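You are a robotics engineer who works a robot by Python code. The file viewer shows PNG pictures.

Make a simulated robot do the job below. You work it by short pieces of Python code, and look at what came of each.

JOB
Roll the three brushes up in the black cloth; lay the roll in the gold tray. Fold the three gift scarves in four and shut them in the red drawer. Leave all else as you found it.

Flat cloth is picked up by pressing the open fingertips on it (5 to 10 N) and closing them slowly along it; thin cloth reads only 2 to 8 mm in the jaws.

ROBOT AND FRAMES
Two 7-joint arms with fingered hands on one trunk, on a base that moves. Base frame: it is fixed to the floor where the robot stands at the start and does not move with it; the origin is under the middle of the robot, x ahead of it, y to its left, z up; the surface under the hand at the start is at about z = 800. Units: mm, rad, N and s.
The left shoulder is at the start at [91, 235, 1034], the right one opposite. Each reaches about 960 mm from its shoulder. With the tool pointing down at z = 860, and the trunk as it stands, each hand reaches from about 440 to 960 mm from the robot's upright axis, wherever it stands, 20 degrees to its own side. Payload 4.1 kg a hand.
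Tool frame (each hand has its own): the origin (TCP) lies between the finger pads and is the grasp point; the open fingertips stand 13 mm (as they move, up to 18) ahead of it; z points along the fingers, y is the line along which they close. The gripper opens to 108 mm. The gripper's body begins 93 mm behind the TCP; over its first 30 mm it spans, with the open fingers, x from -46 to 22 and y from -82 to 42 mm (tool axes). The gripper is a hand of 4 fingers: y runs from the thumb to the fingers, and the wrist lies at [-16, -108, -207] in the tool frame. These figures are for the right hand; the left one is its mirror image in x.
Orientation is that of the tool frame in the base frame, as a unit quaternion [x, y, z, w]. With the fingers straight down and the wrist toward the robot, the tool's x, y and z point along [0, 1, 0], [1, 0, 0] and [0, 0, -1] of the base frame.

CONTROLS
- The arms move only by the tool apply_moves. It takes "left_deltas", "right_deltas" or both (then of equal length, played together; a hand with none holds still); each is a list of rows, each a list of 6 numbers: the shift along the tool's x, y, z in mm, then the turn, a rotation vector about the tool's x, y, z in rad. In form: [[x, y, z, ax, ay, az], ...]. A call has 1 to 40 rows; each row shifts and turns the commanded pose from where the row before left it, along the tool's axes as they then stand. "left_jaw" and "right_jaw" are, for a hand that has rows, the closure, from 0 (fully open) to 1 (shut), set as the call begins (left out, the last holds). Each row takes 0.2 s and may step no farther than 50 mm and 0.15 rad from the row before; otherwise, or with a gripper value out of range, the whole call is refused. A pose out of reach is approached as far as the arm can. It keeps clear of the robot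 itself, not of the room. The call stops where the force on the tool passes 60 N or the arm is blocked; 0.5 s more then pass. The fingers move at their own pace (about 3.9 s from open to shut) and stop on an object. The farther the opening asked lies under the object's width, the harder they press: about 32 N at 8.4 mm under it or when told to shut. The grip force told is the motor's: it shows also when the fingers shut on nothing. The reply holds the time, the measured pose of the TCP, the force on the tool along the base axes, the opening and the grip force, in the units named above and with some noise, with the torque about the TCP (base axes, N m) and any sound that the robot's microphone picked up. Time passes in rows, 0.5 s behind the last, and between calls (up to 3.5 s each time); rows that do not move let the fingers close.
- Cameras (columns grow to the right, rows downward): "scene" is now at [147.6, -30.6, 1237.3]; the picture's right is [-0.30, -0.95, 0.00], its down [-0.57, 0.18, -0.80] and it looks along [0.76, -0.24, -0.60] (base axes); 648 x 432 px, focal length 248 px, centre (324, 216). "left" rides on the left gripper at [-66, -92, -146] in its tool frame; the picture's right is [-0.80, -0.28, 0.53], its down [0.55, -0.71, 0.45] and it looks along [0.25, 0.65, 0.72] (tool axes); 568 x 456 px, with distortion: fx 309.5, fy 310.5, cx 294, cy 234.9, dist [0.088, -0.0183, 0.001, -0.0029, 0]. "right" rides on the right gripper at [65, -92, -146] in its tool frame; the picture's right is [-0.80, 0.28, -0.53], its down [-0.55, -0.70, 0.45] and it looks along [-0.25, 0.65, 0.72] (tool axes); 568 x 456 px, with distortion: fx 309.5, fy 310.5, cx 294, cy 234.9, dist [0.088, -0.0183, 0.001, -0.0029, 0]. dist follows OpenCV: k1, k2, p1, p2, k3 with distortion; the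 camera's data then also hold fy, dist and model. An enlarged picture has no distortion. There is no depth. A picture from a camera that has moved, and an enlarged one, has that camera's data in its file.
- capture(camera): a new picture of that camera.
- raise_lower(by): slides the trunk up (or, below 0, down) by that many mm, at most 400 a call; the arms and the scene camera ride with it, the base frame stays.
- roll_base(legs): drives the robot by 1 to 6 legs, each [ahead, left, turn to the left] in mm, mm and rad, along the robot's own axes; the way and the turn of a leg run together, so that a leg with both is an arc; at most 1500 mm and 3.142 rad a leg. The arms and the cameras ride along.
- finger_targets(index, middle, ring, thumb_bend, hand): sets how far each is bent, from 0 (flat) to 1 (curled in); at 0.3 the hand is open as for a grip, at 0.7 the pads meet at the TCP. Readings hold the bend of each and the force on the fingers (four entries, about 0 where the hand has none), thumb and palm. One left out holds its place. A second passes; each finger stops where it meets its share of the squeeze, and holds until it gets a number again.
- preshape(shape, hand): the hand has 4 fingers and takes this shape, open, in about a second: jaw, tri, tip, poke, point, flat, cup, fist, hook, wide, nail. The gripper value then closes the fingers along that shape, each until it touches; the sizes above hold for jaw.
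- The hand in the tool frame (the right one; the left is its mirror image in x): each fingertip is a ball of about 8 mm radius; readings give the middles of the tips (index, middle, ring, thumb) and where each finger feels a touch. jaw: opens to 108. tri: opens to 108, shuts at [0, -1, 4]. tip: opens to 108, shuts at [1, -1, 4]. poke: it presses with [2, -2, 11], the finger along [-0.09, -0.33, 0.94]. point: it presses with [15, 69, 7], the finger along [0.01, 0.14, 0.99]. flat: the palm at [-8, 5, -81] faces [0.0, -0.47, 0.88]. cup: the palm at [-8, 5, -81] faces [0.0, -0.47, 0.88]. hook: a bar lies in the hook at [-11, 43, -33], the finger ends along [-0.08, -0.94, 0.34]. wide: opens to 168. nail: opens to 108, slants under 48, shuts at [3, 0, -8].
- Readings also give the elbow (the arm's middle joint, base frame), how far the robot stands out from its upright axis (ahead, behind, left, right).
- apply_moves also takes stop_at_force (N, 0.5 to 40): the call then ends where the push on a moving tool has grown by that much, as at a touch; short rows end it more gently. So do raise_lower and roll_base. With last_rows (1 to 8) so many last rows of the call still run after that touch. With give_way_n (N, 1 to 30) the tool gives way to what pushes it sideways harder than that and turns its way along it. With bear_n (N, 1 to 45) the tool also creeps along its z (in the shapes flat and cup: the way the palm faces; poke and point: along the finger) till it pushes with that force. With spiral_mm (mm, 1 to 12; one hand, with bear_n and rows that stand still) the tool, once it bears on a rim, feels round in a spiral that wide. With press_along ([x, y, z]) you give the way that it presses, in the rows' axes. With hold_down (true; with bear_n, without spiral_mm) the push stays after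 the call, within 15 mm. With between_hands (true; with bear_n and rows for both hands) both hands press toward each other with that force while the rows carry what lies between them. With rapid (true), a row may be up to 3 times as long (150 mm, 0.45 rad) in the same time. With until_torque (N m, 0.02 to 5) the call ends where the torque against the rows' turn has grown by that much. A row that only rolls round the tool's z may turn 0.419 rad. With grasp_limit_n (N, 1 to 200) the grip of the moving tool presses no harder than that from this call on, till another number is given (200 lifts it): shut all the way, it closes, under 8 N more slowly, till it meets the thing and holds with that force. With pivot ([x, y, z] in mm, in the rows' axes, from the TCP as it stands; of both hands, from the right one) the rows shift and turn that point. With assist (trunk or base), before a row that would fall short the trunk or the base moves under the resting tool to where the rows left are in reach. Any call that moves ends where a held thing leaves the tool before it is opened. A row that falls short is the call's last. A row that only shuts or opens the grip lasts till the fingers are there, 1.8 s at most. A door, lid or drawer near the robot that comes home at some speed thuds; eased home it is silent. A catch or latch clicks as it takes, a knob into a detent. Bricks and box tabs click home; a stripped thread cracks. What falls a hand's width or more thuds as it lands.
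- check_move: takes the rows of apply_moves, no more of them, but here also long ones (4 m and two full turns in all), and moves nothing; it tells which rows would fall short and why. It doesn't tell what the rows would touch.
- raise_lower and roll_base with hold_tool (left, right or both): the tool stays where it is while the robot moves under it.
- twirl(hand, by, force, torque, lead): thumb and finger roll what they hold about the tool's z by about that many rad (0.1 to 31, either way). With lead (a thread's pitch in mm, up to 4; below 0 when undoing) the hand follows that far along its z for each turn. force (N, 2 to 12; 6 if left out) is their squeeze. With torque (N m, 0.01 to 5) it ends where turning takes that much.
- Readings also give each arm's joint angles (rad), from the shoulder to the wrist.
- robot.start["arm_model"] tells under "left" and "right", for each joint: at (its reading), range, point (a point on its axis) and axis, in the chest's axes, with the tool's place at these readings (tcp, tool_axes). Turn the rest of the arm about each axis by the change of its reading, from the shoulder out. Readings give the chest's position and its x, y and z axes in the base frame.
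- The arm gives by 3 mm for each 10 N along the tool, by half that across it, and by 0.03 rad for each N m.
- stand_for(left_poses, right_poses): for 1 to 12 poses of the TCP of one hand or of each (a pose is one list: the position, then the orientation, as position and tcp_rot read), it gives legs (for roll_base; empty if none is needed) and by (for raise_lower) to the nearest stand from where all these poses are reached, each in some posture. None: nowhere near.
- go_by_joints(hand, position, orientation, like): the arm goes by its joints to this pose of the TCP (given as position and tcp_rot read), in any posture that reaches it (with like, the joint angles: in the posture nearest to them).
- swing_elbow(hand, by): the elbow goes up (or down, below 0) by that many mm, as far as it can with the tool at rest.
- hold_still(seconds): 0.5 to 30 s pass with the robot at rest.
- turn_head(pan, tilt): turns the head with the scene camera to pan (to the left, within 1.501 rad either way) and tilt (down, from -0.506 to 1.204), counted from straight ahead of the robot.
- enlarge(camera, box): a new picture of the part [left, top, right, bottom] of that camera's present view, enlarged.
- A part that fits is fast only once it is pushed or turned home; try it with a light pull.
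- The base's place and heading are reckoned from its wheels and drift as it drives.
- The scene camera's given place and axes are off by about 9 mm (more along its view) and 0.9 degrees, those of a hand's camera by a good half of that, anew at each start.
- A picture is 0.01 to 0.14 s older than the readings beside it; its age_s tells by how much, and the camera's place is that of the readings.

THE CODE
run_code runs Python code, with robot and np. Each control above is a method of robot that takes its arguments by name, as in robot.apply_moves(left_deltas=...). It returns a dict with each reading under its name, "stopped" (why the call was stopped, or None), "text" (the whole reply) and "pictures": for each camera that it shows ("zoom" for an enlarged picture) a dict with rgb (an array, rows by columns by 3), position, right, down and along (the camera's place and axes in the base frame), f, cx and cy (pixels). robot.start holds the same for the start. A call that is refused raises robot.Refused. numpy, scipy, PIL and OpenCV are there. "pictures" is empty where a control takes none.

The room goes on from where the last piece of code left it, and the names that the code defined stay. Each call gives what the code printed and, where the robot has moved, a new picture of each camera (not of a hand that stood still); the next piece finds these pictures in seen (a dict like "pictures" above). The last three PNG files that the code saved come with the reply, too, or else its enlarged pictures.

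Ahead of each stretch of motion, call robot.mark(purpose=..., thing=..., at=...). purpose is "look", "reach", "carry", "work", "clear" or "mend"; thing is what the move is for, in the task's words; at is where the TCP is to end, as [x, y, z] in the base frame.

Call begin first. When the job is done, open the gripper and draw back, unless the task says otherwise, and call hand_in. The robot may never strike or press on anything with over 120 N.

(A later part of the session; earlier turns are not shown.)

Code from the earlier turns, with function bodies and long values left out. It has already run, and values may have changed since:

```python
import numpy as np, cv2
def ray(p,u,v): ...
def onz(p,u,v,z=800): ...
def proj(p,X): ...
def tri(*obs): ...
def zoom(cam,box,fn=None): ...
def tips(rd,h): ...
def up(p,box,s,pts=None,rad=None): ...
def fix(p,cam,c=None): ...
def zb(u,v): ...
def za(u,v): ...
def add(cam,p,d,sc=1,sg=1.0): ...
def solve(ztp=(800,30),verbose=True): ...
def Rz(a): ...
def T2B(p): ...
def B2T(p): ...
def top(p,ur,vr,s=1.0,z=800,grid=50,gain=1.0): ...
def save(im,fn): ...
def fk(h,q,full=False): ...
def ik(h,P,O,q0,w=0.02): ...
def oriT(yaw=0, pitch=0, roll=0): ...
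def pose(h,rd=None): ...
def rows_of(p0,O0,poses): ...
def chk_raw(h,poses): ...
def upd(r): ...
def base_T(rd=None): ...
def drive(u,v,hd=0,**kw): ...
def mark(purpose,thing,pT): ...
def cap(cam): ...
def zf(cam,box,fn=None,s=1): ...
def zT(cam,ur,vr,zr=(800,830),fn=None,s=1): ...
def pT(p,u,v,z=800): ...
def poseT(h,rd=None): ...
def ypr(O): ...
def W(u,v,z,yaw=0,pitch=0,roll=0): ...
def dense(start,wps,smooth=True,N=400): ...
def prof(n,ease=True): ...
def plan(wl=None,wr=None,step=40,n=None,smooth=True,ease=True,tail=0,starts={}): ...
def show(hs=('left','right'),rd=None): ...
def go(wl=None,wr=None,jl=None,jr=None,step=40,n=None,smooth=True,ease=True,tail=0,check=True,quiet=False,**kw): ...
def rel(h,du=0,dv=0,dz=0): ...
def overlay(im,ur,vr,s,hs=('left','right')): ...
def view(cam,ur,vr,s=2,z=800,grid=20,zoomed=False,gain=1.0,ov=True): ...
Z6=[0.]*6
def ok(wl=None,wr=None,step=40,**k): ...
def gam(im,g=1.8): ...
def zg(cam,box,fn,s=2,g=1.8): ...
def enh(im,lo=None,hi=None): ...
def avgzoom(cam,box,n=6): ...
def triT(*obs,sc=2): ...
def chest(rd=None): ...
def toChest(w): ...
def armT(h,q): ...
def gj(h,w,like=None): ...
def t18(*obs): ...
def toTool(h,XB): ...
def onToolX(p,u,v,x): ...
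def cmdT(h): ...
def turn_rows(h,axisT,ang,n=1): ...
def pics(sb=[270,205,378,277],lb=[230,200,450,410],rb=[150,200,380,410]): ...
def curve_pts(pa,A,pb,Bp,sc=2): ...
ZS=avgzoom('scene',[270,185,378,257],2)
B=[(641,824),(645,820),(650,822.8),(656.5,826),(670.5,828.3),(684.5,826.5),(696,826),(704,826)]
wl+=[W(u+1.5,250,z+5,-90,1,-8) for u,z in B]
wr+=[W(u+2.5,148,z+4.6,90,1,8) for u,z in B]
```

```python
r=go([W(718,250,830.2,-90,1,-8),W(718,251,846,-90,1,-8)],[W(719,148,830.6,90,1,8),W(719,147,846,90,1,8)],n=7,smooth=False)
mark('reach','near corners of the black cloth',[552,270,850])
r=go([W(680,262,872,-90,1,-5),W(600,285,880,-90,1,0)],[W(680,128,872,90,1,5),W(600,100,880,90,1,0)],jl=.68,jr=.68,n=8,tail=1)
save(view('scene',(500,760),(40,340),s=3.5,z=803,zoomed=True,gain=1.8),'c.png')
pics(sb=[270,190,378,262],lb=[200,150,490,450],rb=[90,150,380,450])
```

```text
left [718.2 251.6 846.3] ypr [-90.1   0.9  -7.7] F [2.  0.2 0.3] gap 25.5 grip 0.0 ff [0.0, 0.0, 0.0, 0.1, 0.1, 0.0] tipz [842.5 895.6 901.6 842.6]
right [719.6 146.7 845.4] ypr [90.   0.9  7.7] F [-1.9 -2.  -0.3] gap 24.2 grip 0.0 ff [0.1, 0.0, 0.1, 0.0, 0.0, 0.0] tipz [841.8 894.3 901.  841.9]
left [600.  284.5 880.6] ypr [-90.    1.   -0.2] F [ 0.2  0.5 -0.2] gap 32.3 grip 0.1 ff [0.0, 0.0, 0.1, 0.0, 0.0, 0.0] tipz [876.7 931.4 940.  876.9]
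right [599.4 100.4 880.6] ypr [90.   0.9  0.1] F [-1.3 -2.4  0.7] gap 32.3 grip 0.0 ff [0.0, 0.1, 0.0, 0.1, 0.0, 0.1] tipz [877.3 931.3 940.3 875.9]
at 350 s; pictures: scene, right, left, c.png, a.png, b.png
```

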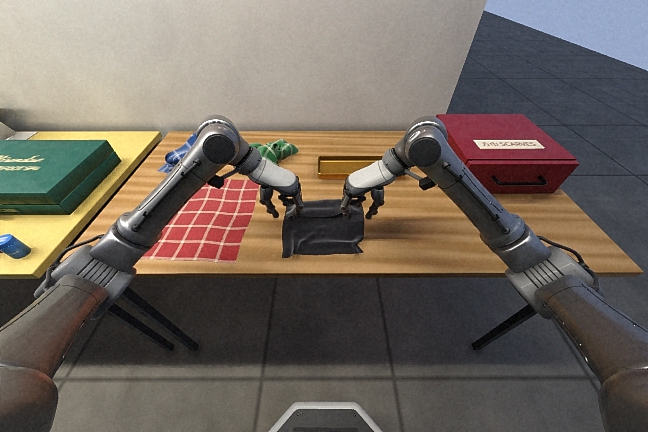

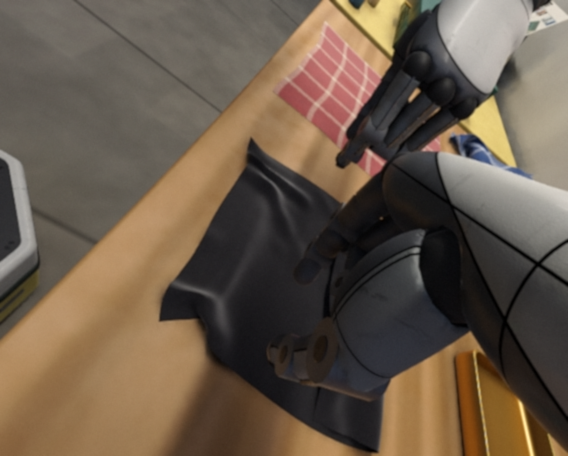

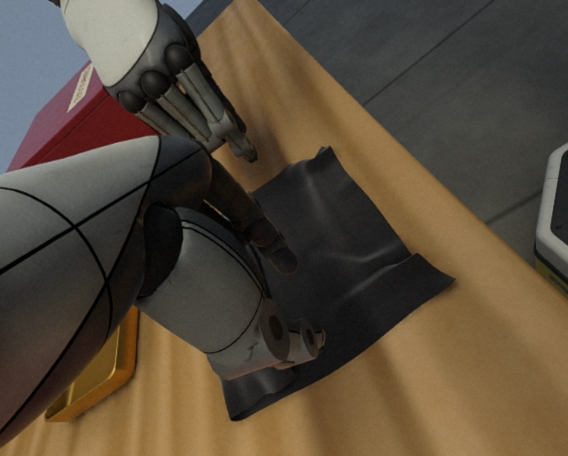

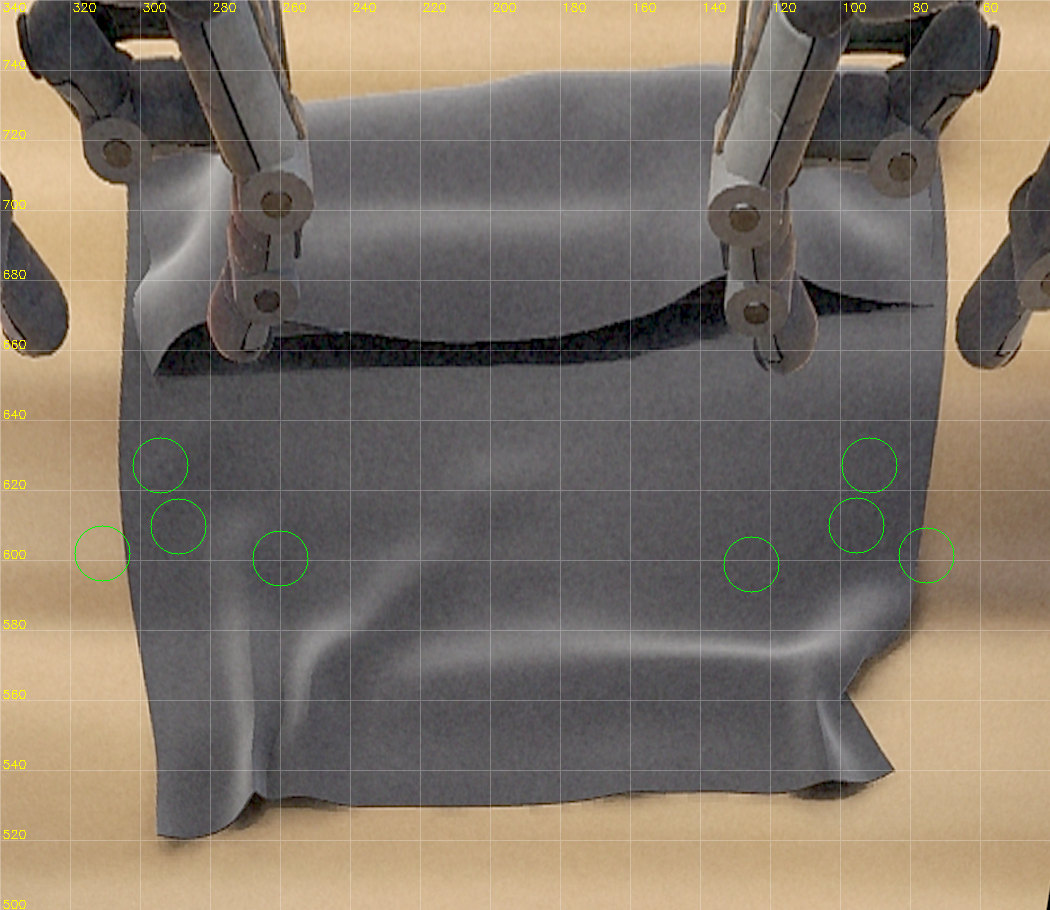

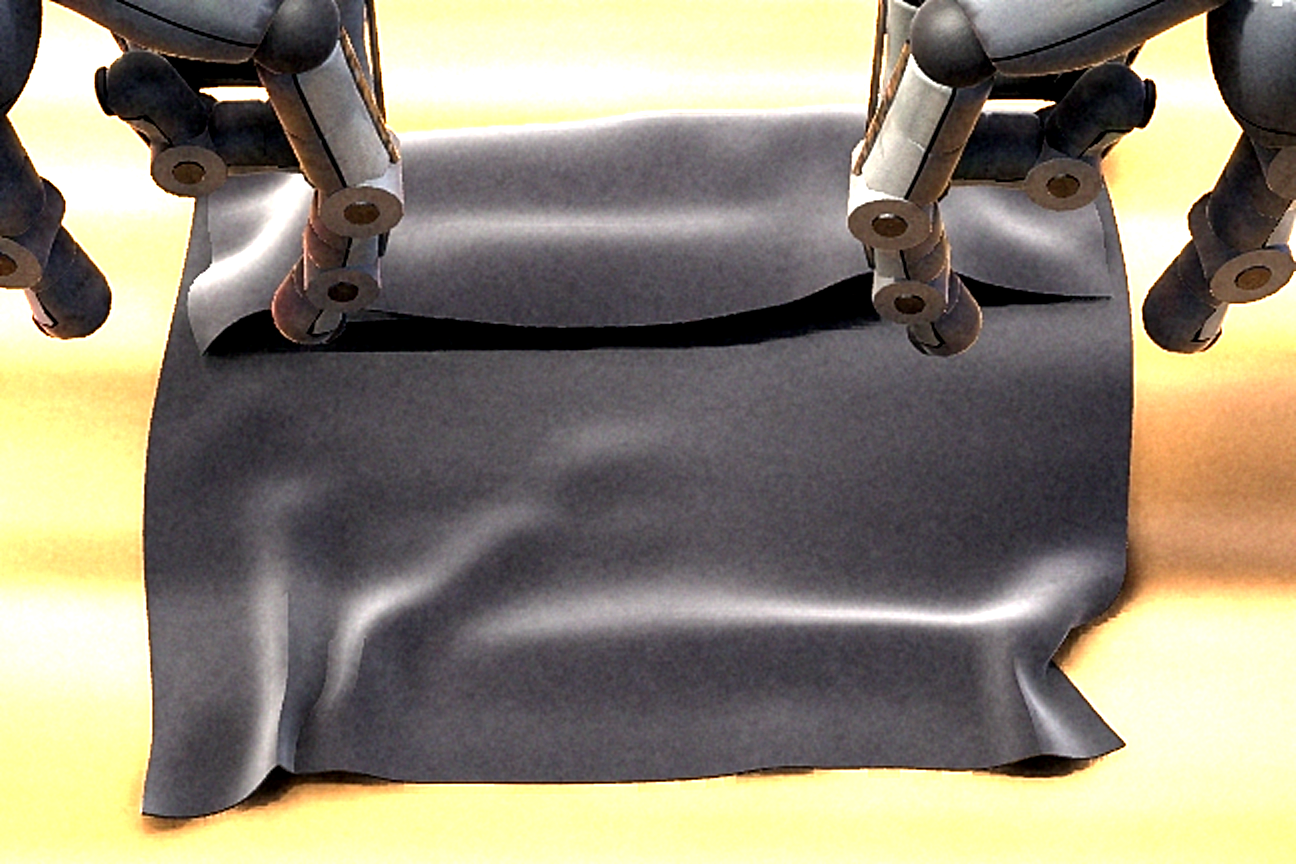

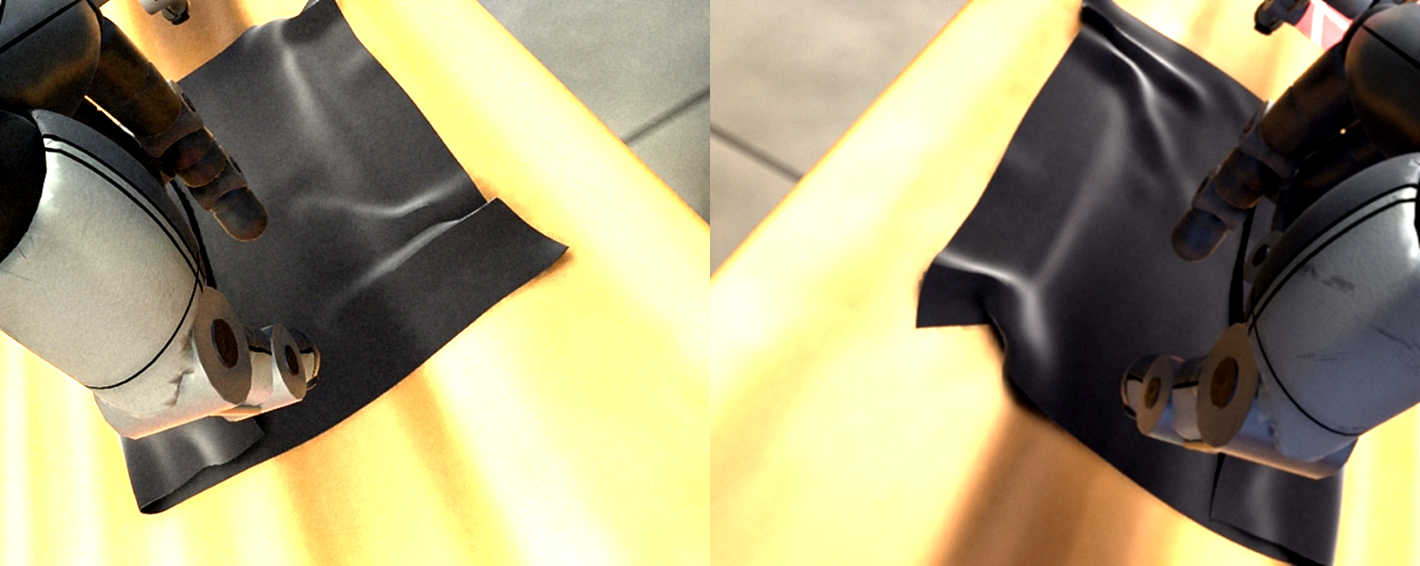

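```python
mark('reach','near corners of the black cloth',[545,259,812])
r=go([W(560,266,850,-90,.5,0),W(545,259.5,825,-90,.5,0),W(545,259.5,810.6,-90,.5,0)],[W(562,118,850,90,.5,0),W(549,125,826,90,.5,0),W(549,125,812,90,.5,0)],n=10,tail=2)
save(view('scene',(500,660),(40,340),s=3.5,z=803,zoomed=True,gain=1.8),'c.png')
pics(sb=None,lb=[200,180,450,430],rb=[140,180,390,430])
```

```text
left [545.1 259.8 812.7] ypr [-89.9   0.4   0.2] F [-0.2  0.4  8.2] gap 33.7 grip 0.1 ff [0.1, 0.0, 0.0, 0.0, 4.4, 0.0] tipz [808.6 863.6 872.3 809.2]
right [548.6 125.3 814. ] ypr [89.9  0.5  0.1] F [-0.5 -1.3  6.9] gap 36.3 grip 0.0 ff [1.0, 0.0, 0.0, 0.0, 0.1, 0.0] tipz [810.6 864.8 873.8 810.7]
at 353 s; pictures: scene, right, left, c.png, b.png
```

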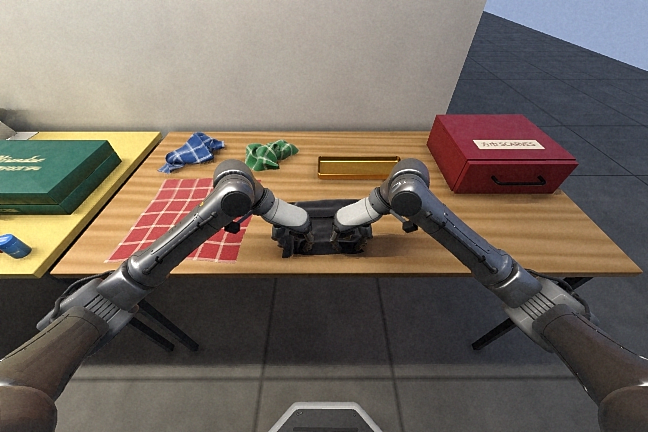

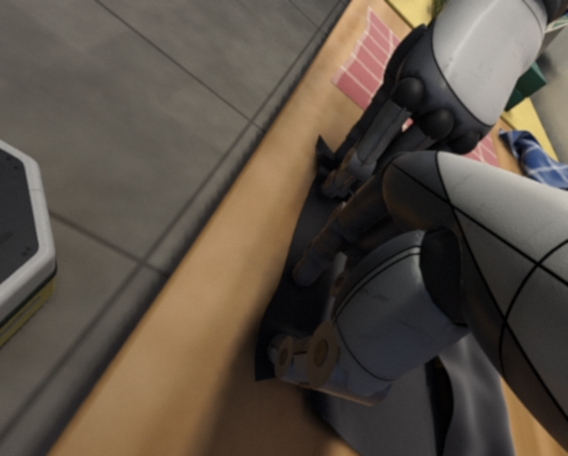

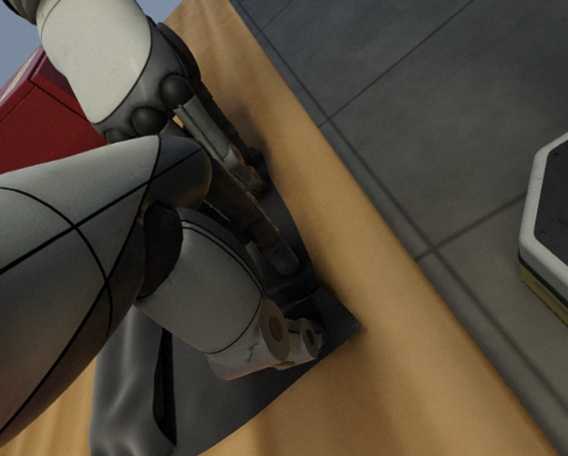

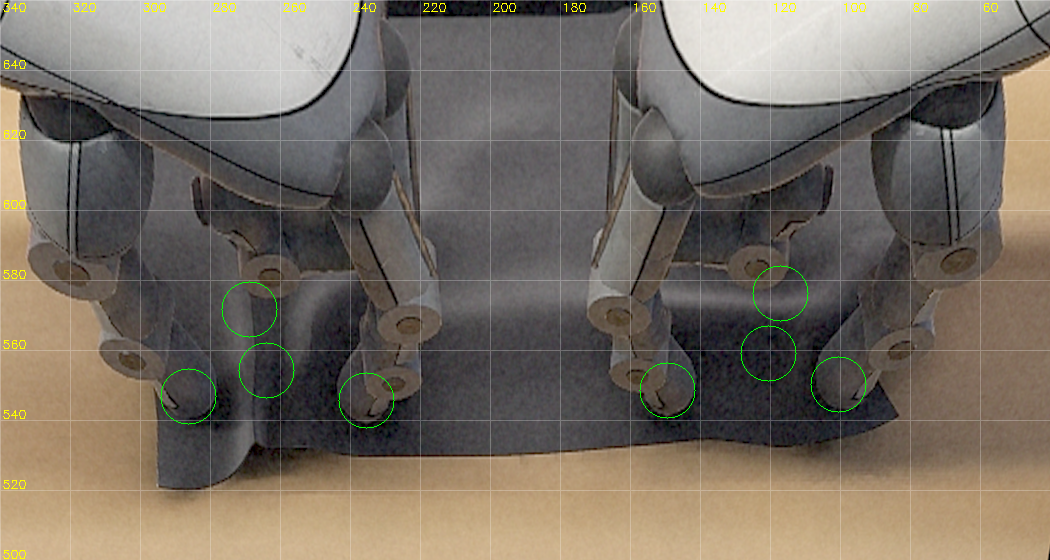

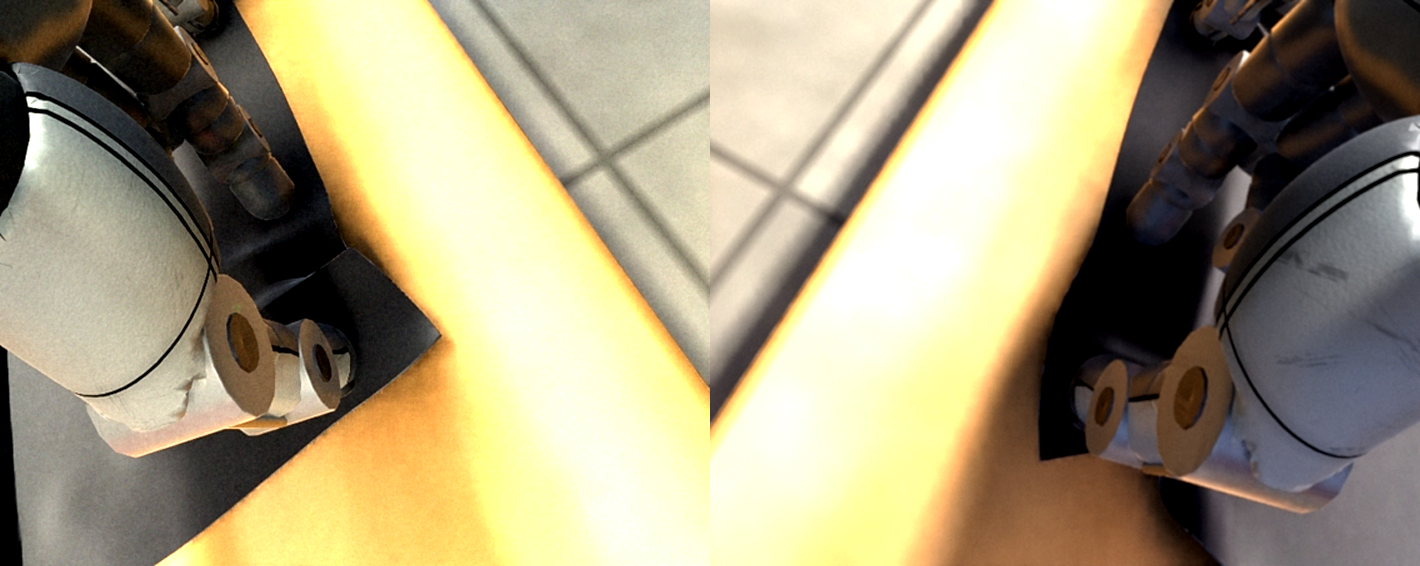

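```python
rows=[[0,2.8,0,0,0,0]]*6+[Z6]*4
r=upd(robot.apply_moves(left_deltas=rows,right_deltas=rows,left_jaw=1.0,right_jaw=1.0,grasp_limit_n=25))
show()
pics(sb=[270,200,378,272],lb=[200,180,450,430],rb=[140,180,390,430])
```

```text
left [544.9 243.1 813.9] ypr [-89.9   0.2   0.1] F [-0.3  2.6  8. ] gap 0.0 grip 25.6 ff [0.0, 0.0, 0.0, 0.0, 6.2, 0.1] tipz [809.1 868.6 877.1 809.3]
right [548.5 141.1 814.2] ypr [90.   0.3  0.2] F [-3.2 21.7  4.9] gap 0.0 grip 24.7 ff [0.1, 0.1, 0.0, 0.1, 0.9, 0.0] tipz [809.6 871.7 879.  811.2]
at 357 s; pictures: scene, right, left, a.png, b.png
```

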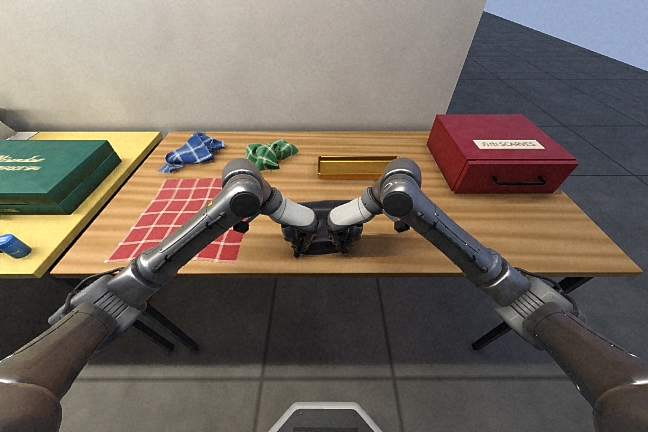

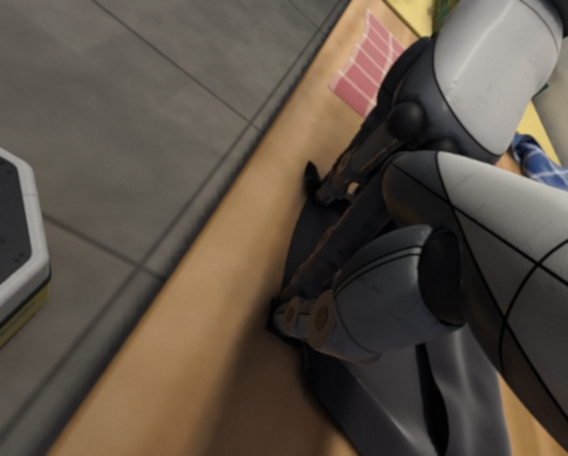

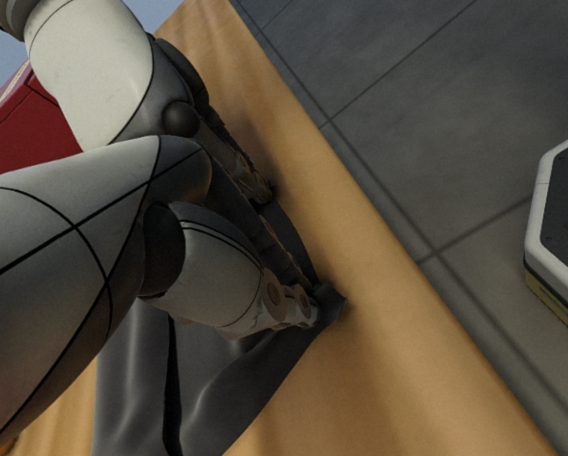

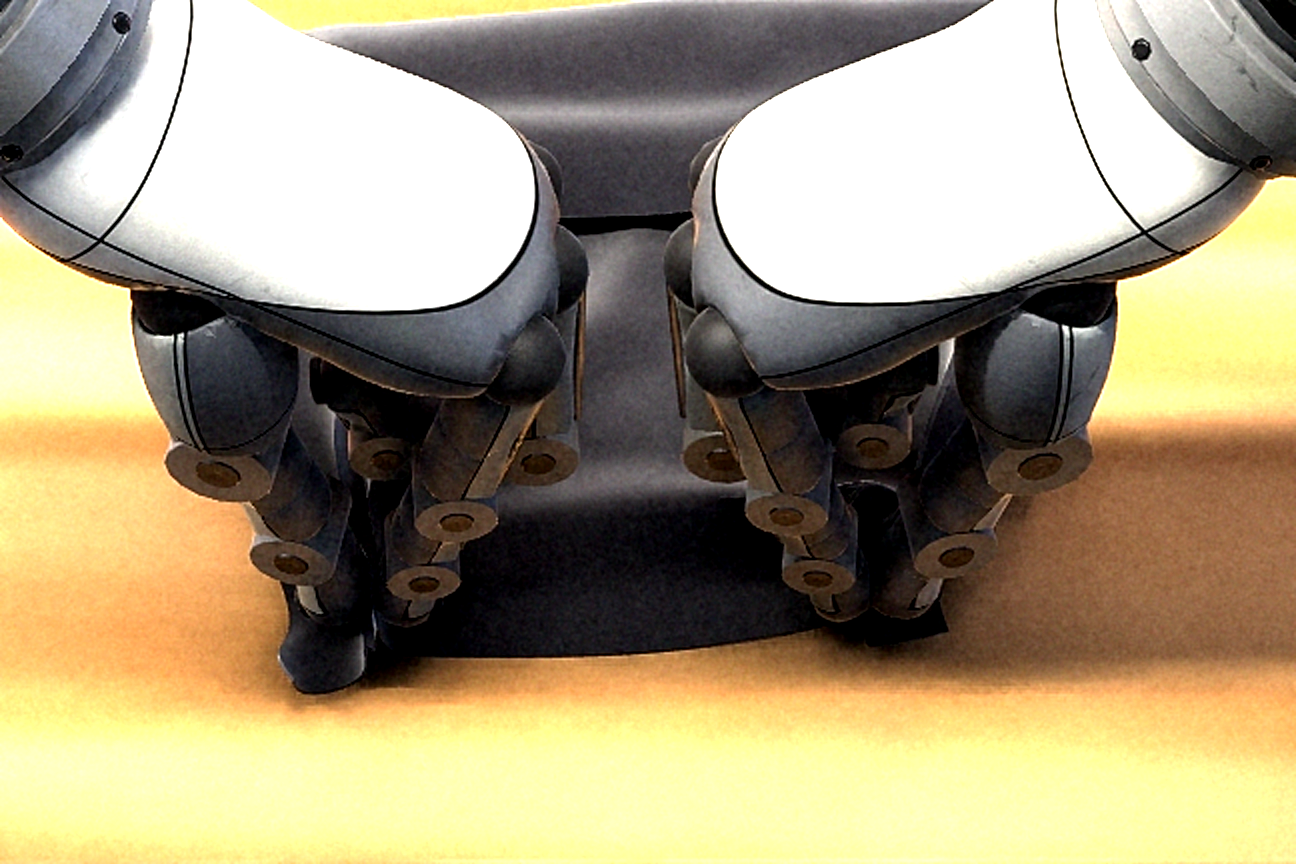

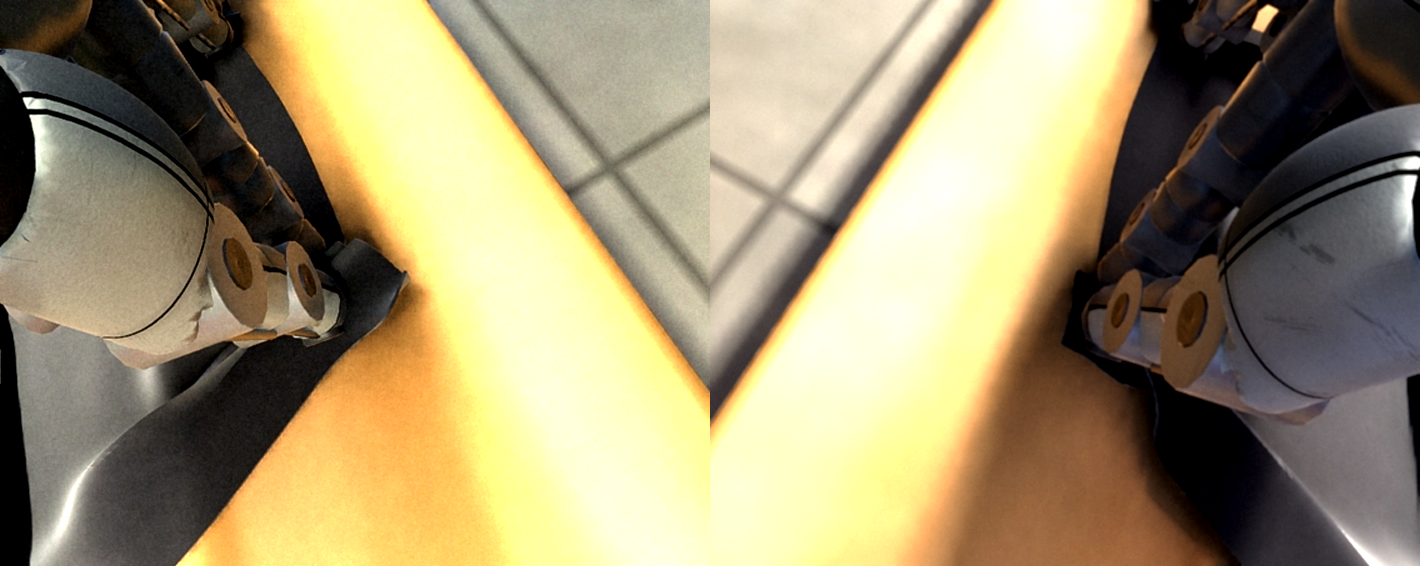

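```python
mark('work','black cloth: outer flap over the brushes',[585,240,880])
r=go([W(545,242,815,-90,1.5,0),W(550,240,832,-90,4,-2),W(585,239,882,-90,7,-8)],[W(548.5,145,815,90,1.5,0),W(552,146,832,90,4,2),W(587,145,882,90,7,8)],n=12,tail=1)
pics(sb=[270,190,378,262],lb=[200,180,450,430],rb=[140,180,390,430])
```

```text
left [584.9 238.4 878.7] ypr [-90.2   7.1  -8.1] F [ 0.6 -1.  -0.8] gap 0.0 grip 25.0 ff [0.0, 0.1, 0.0, 0.0, 0.1, 0.1] tipz [874.7 939.2 944.4 872.2]
right [587.1 145.  879.8] ypr [90.   7.   7.6] F [-1.8 -2.4 -0.8] gap 0.0 grip 25.5 ff [0.1, 0.1, 0.0, 0.0, 0.0, 0.0] tipz [876.1 940.1 946.7 875.1]
at 361 s; pictures: scene, right, left, a.png, b.png
```

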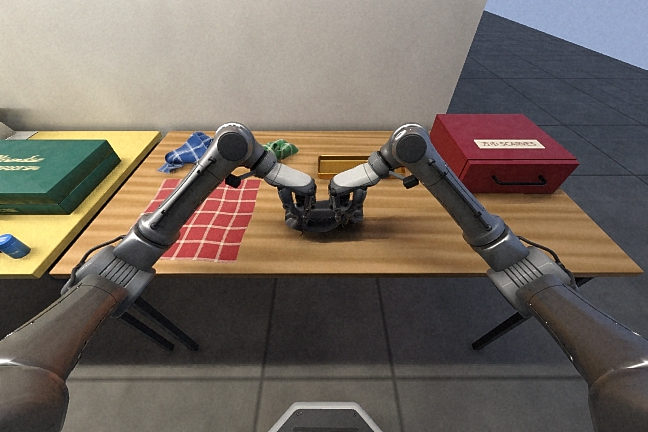

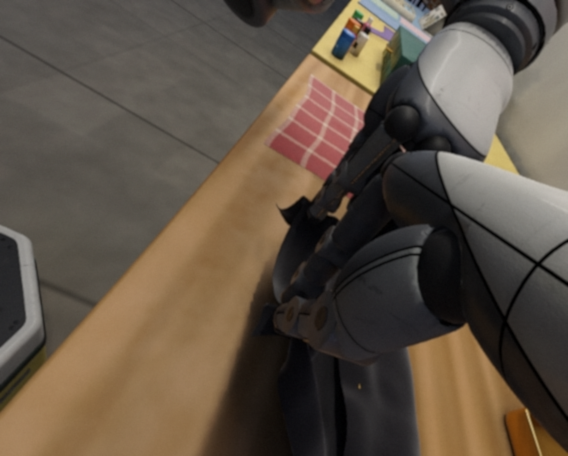

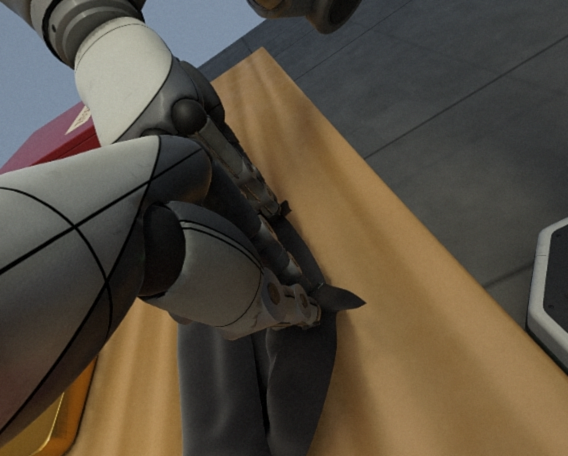

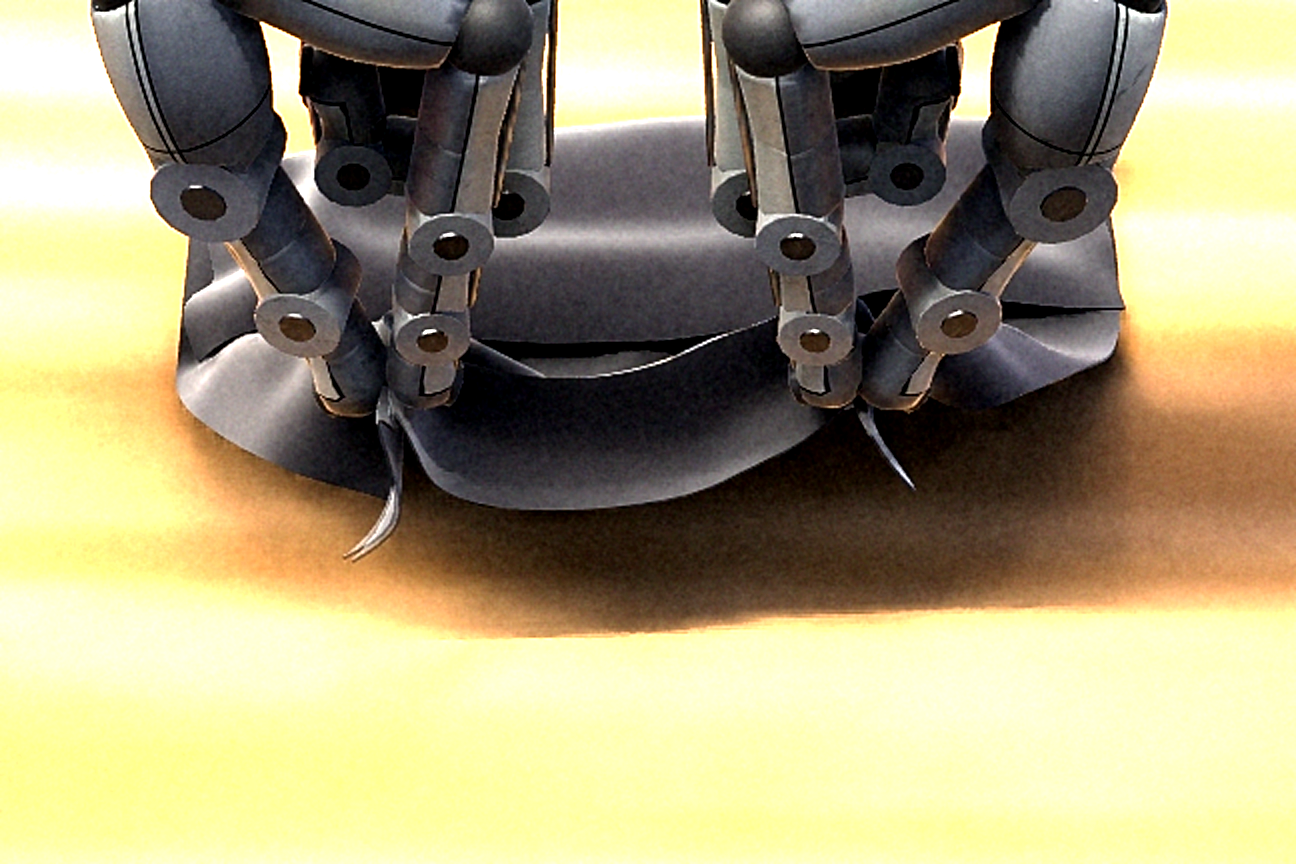

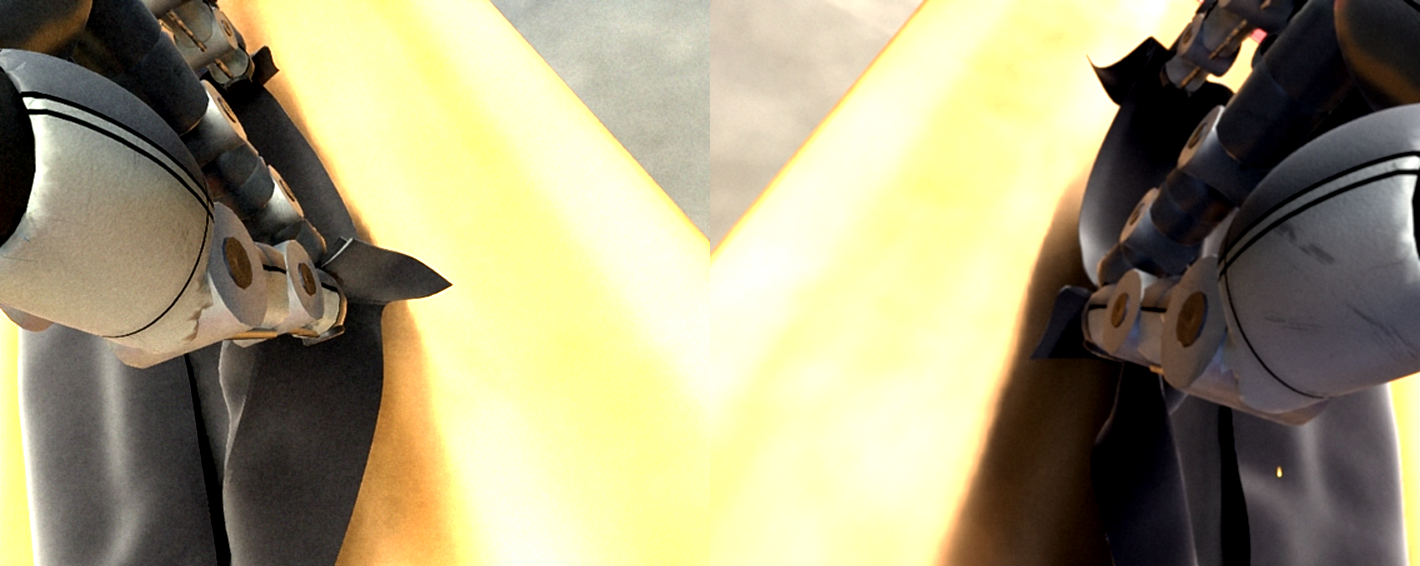

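```python
mark('work','black cloth: outer flap over the brushes',[752,239,882])
P=[(625,913,10),(668,926,11),(715,914,11),(752,882,10)]
r=go([W(u,239,z,-90,7,-ro) for u,z,ro in P],[W(u+1,145,z+1,90,7,ro) for u,z,ro in P],n=14,tail=1)
pics(sb=[270,180,378,252],lb=[200,180,450,450],rb=[140,180,390,450])
```

```text
left [752.7 239.8 882.2] ypr [-90.    7.1 -10. ] F [ 0.   0.  -1.3] gap 0.0 grip 24.8 ff [0.0, 0.0, 0.0, 0.0, 0.0, 0.0] tipz [878.3 942.1 946.6 875.7]
right [753.3 145.6 882.3] ypr [90.3  7.3 10.1] F [-2.7 -1.8  0.4] gap 0.0 grip 25.4 ff [0.0, 0.0, 0.0, 0.0, 0.1, 0.1] tipz [878.8 941.7 947.5 877.6]
at 366 s; pictures: scene, right, left, a.png, b.png
```

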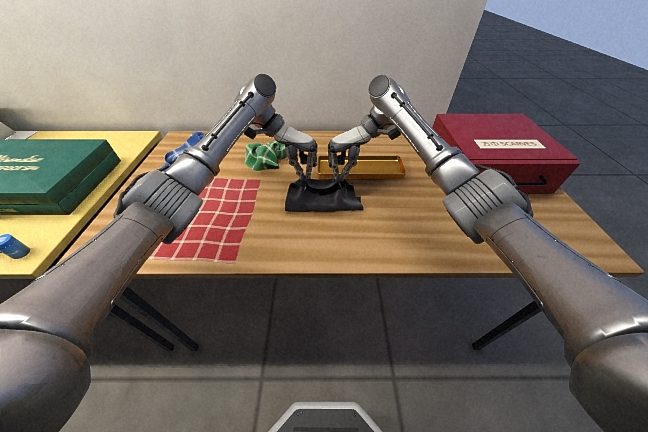

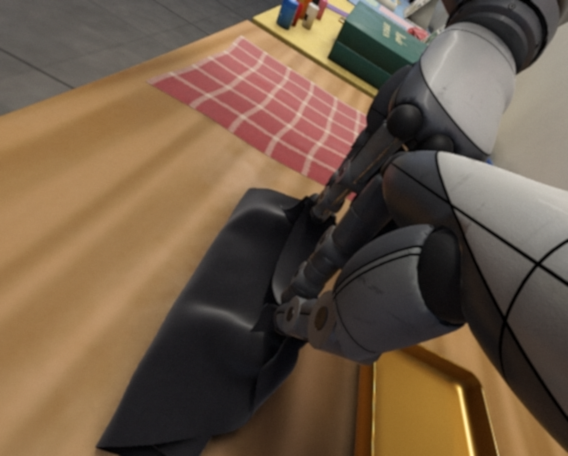

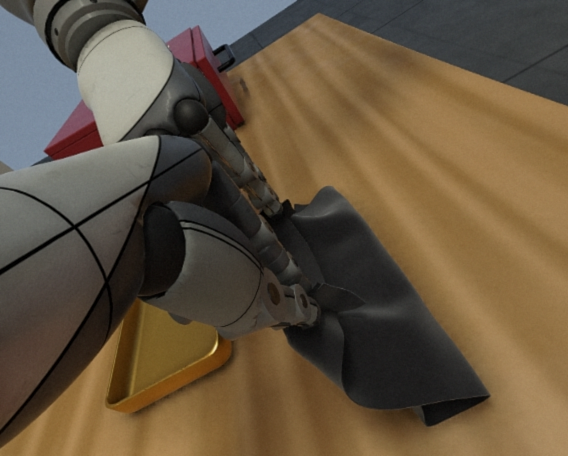

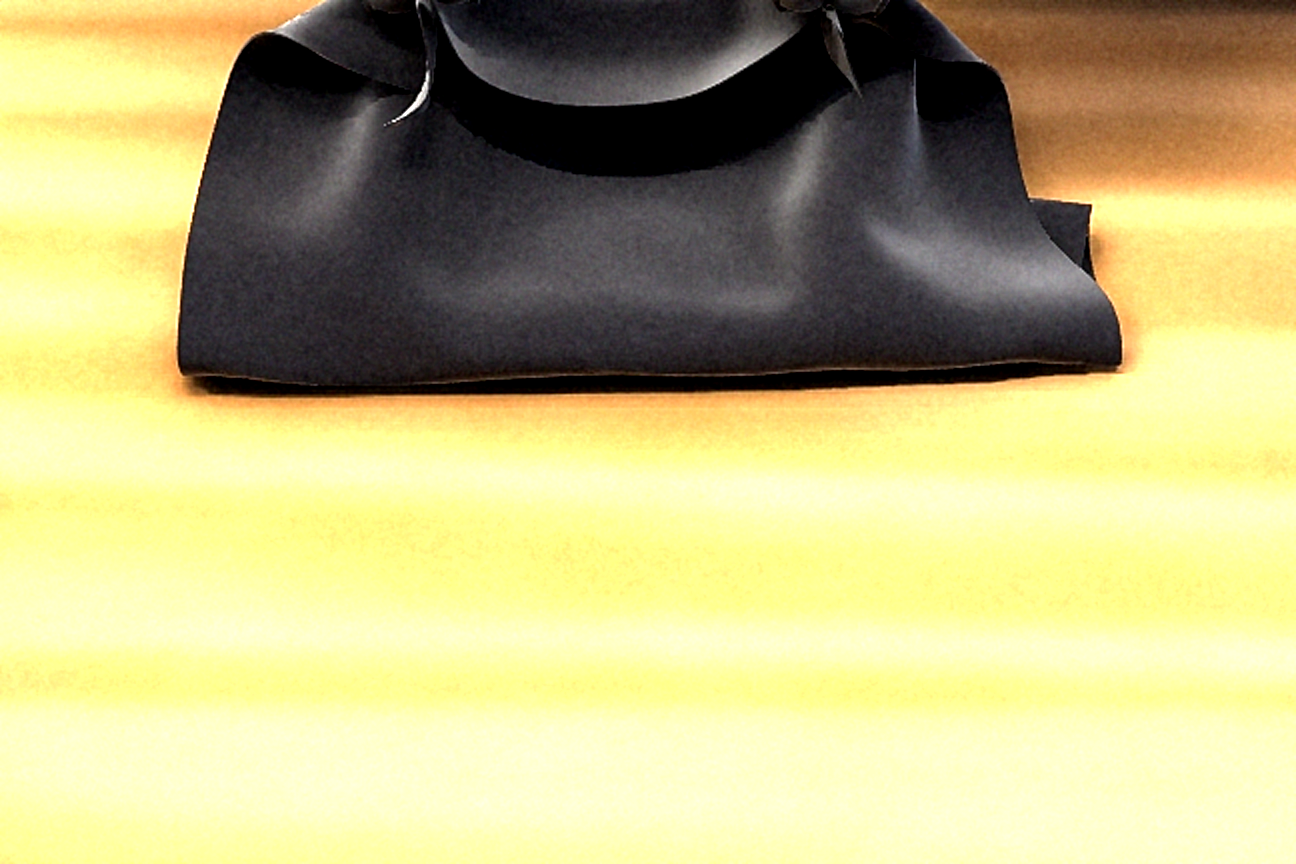

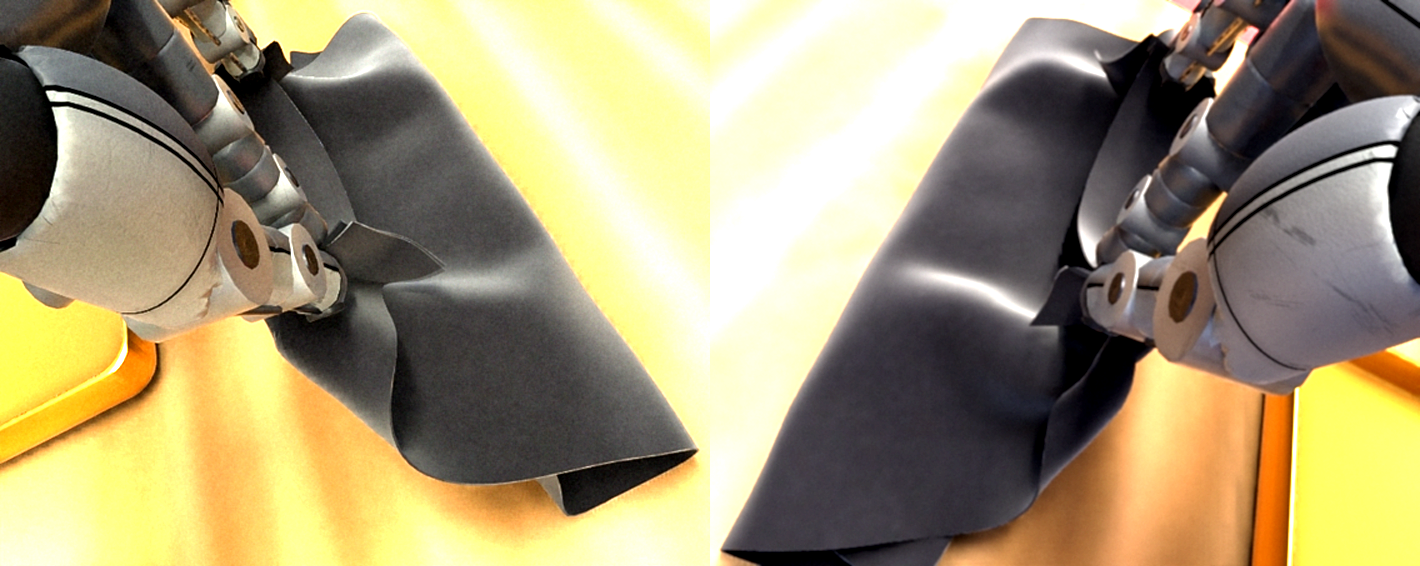

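```python
ZS=avgzoom('scene',[270,180,378,252],1);print([np.round(pT(ZS,x/2,y/2,806),1) for x,y in [(200,374),(400,384),(600,374),(900,370),(1100,365)]])
mark('work','black cloth: outer flap over the brushes',[776,239,816])
P=[(768,852,8,5),(775,828,4,2),(776,815,1,1)]
r=go([W(u,239,z,-90,pi,-ro) for u,z,ro,pi in P],[W(u+1,145,z+1,90,pi,ro) for u,z,ro,pi in P],n=8,tail=1)
pics(sb=[270,170,378,242],lb=[200,180,480,450],rb=[110,180,390,450])
```

```text
[array([683.7, 299.3, 806. ]), array([680.4, 249.5, 806. ]), array([684.1, 200.1, 806. ]), array([685.8, 125.6, 806. ]), array([687.7,  75.8, 806. ])]
left [776.4 239.  814.5] ypr [-89.8   1.   -0.8] F [ 0.3 -0.   1.5] gap 0.0 grip 25.1 ff [0.1, 0.0, 0.1, 0.0, 0.0, 0.1] tipz [809.8 877.5 885.3 809. ]
right [777.4 144.9 816.4] ypr [89.6  1.3  0.9] F [-2.7 -1.4  1.3] gap 0.0 grip 25.1 ff [0.0, 0.0, 0.0, 0.0, 0.0, 0.0] tipz [811.9 879.2 888.1 813.7]
at 373 s; pictures: scene, right, left, a.png, b.png
```

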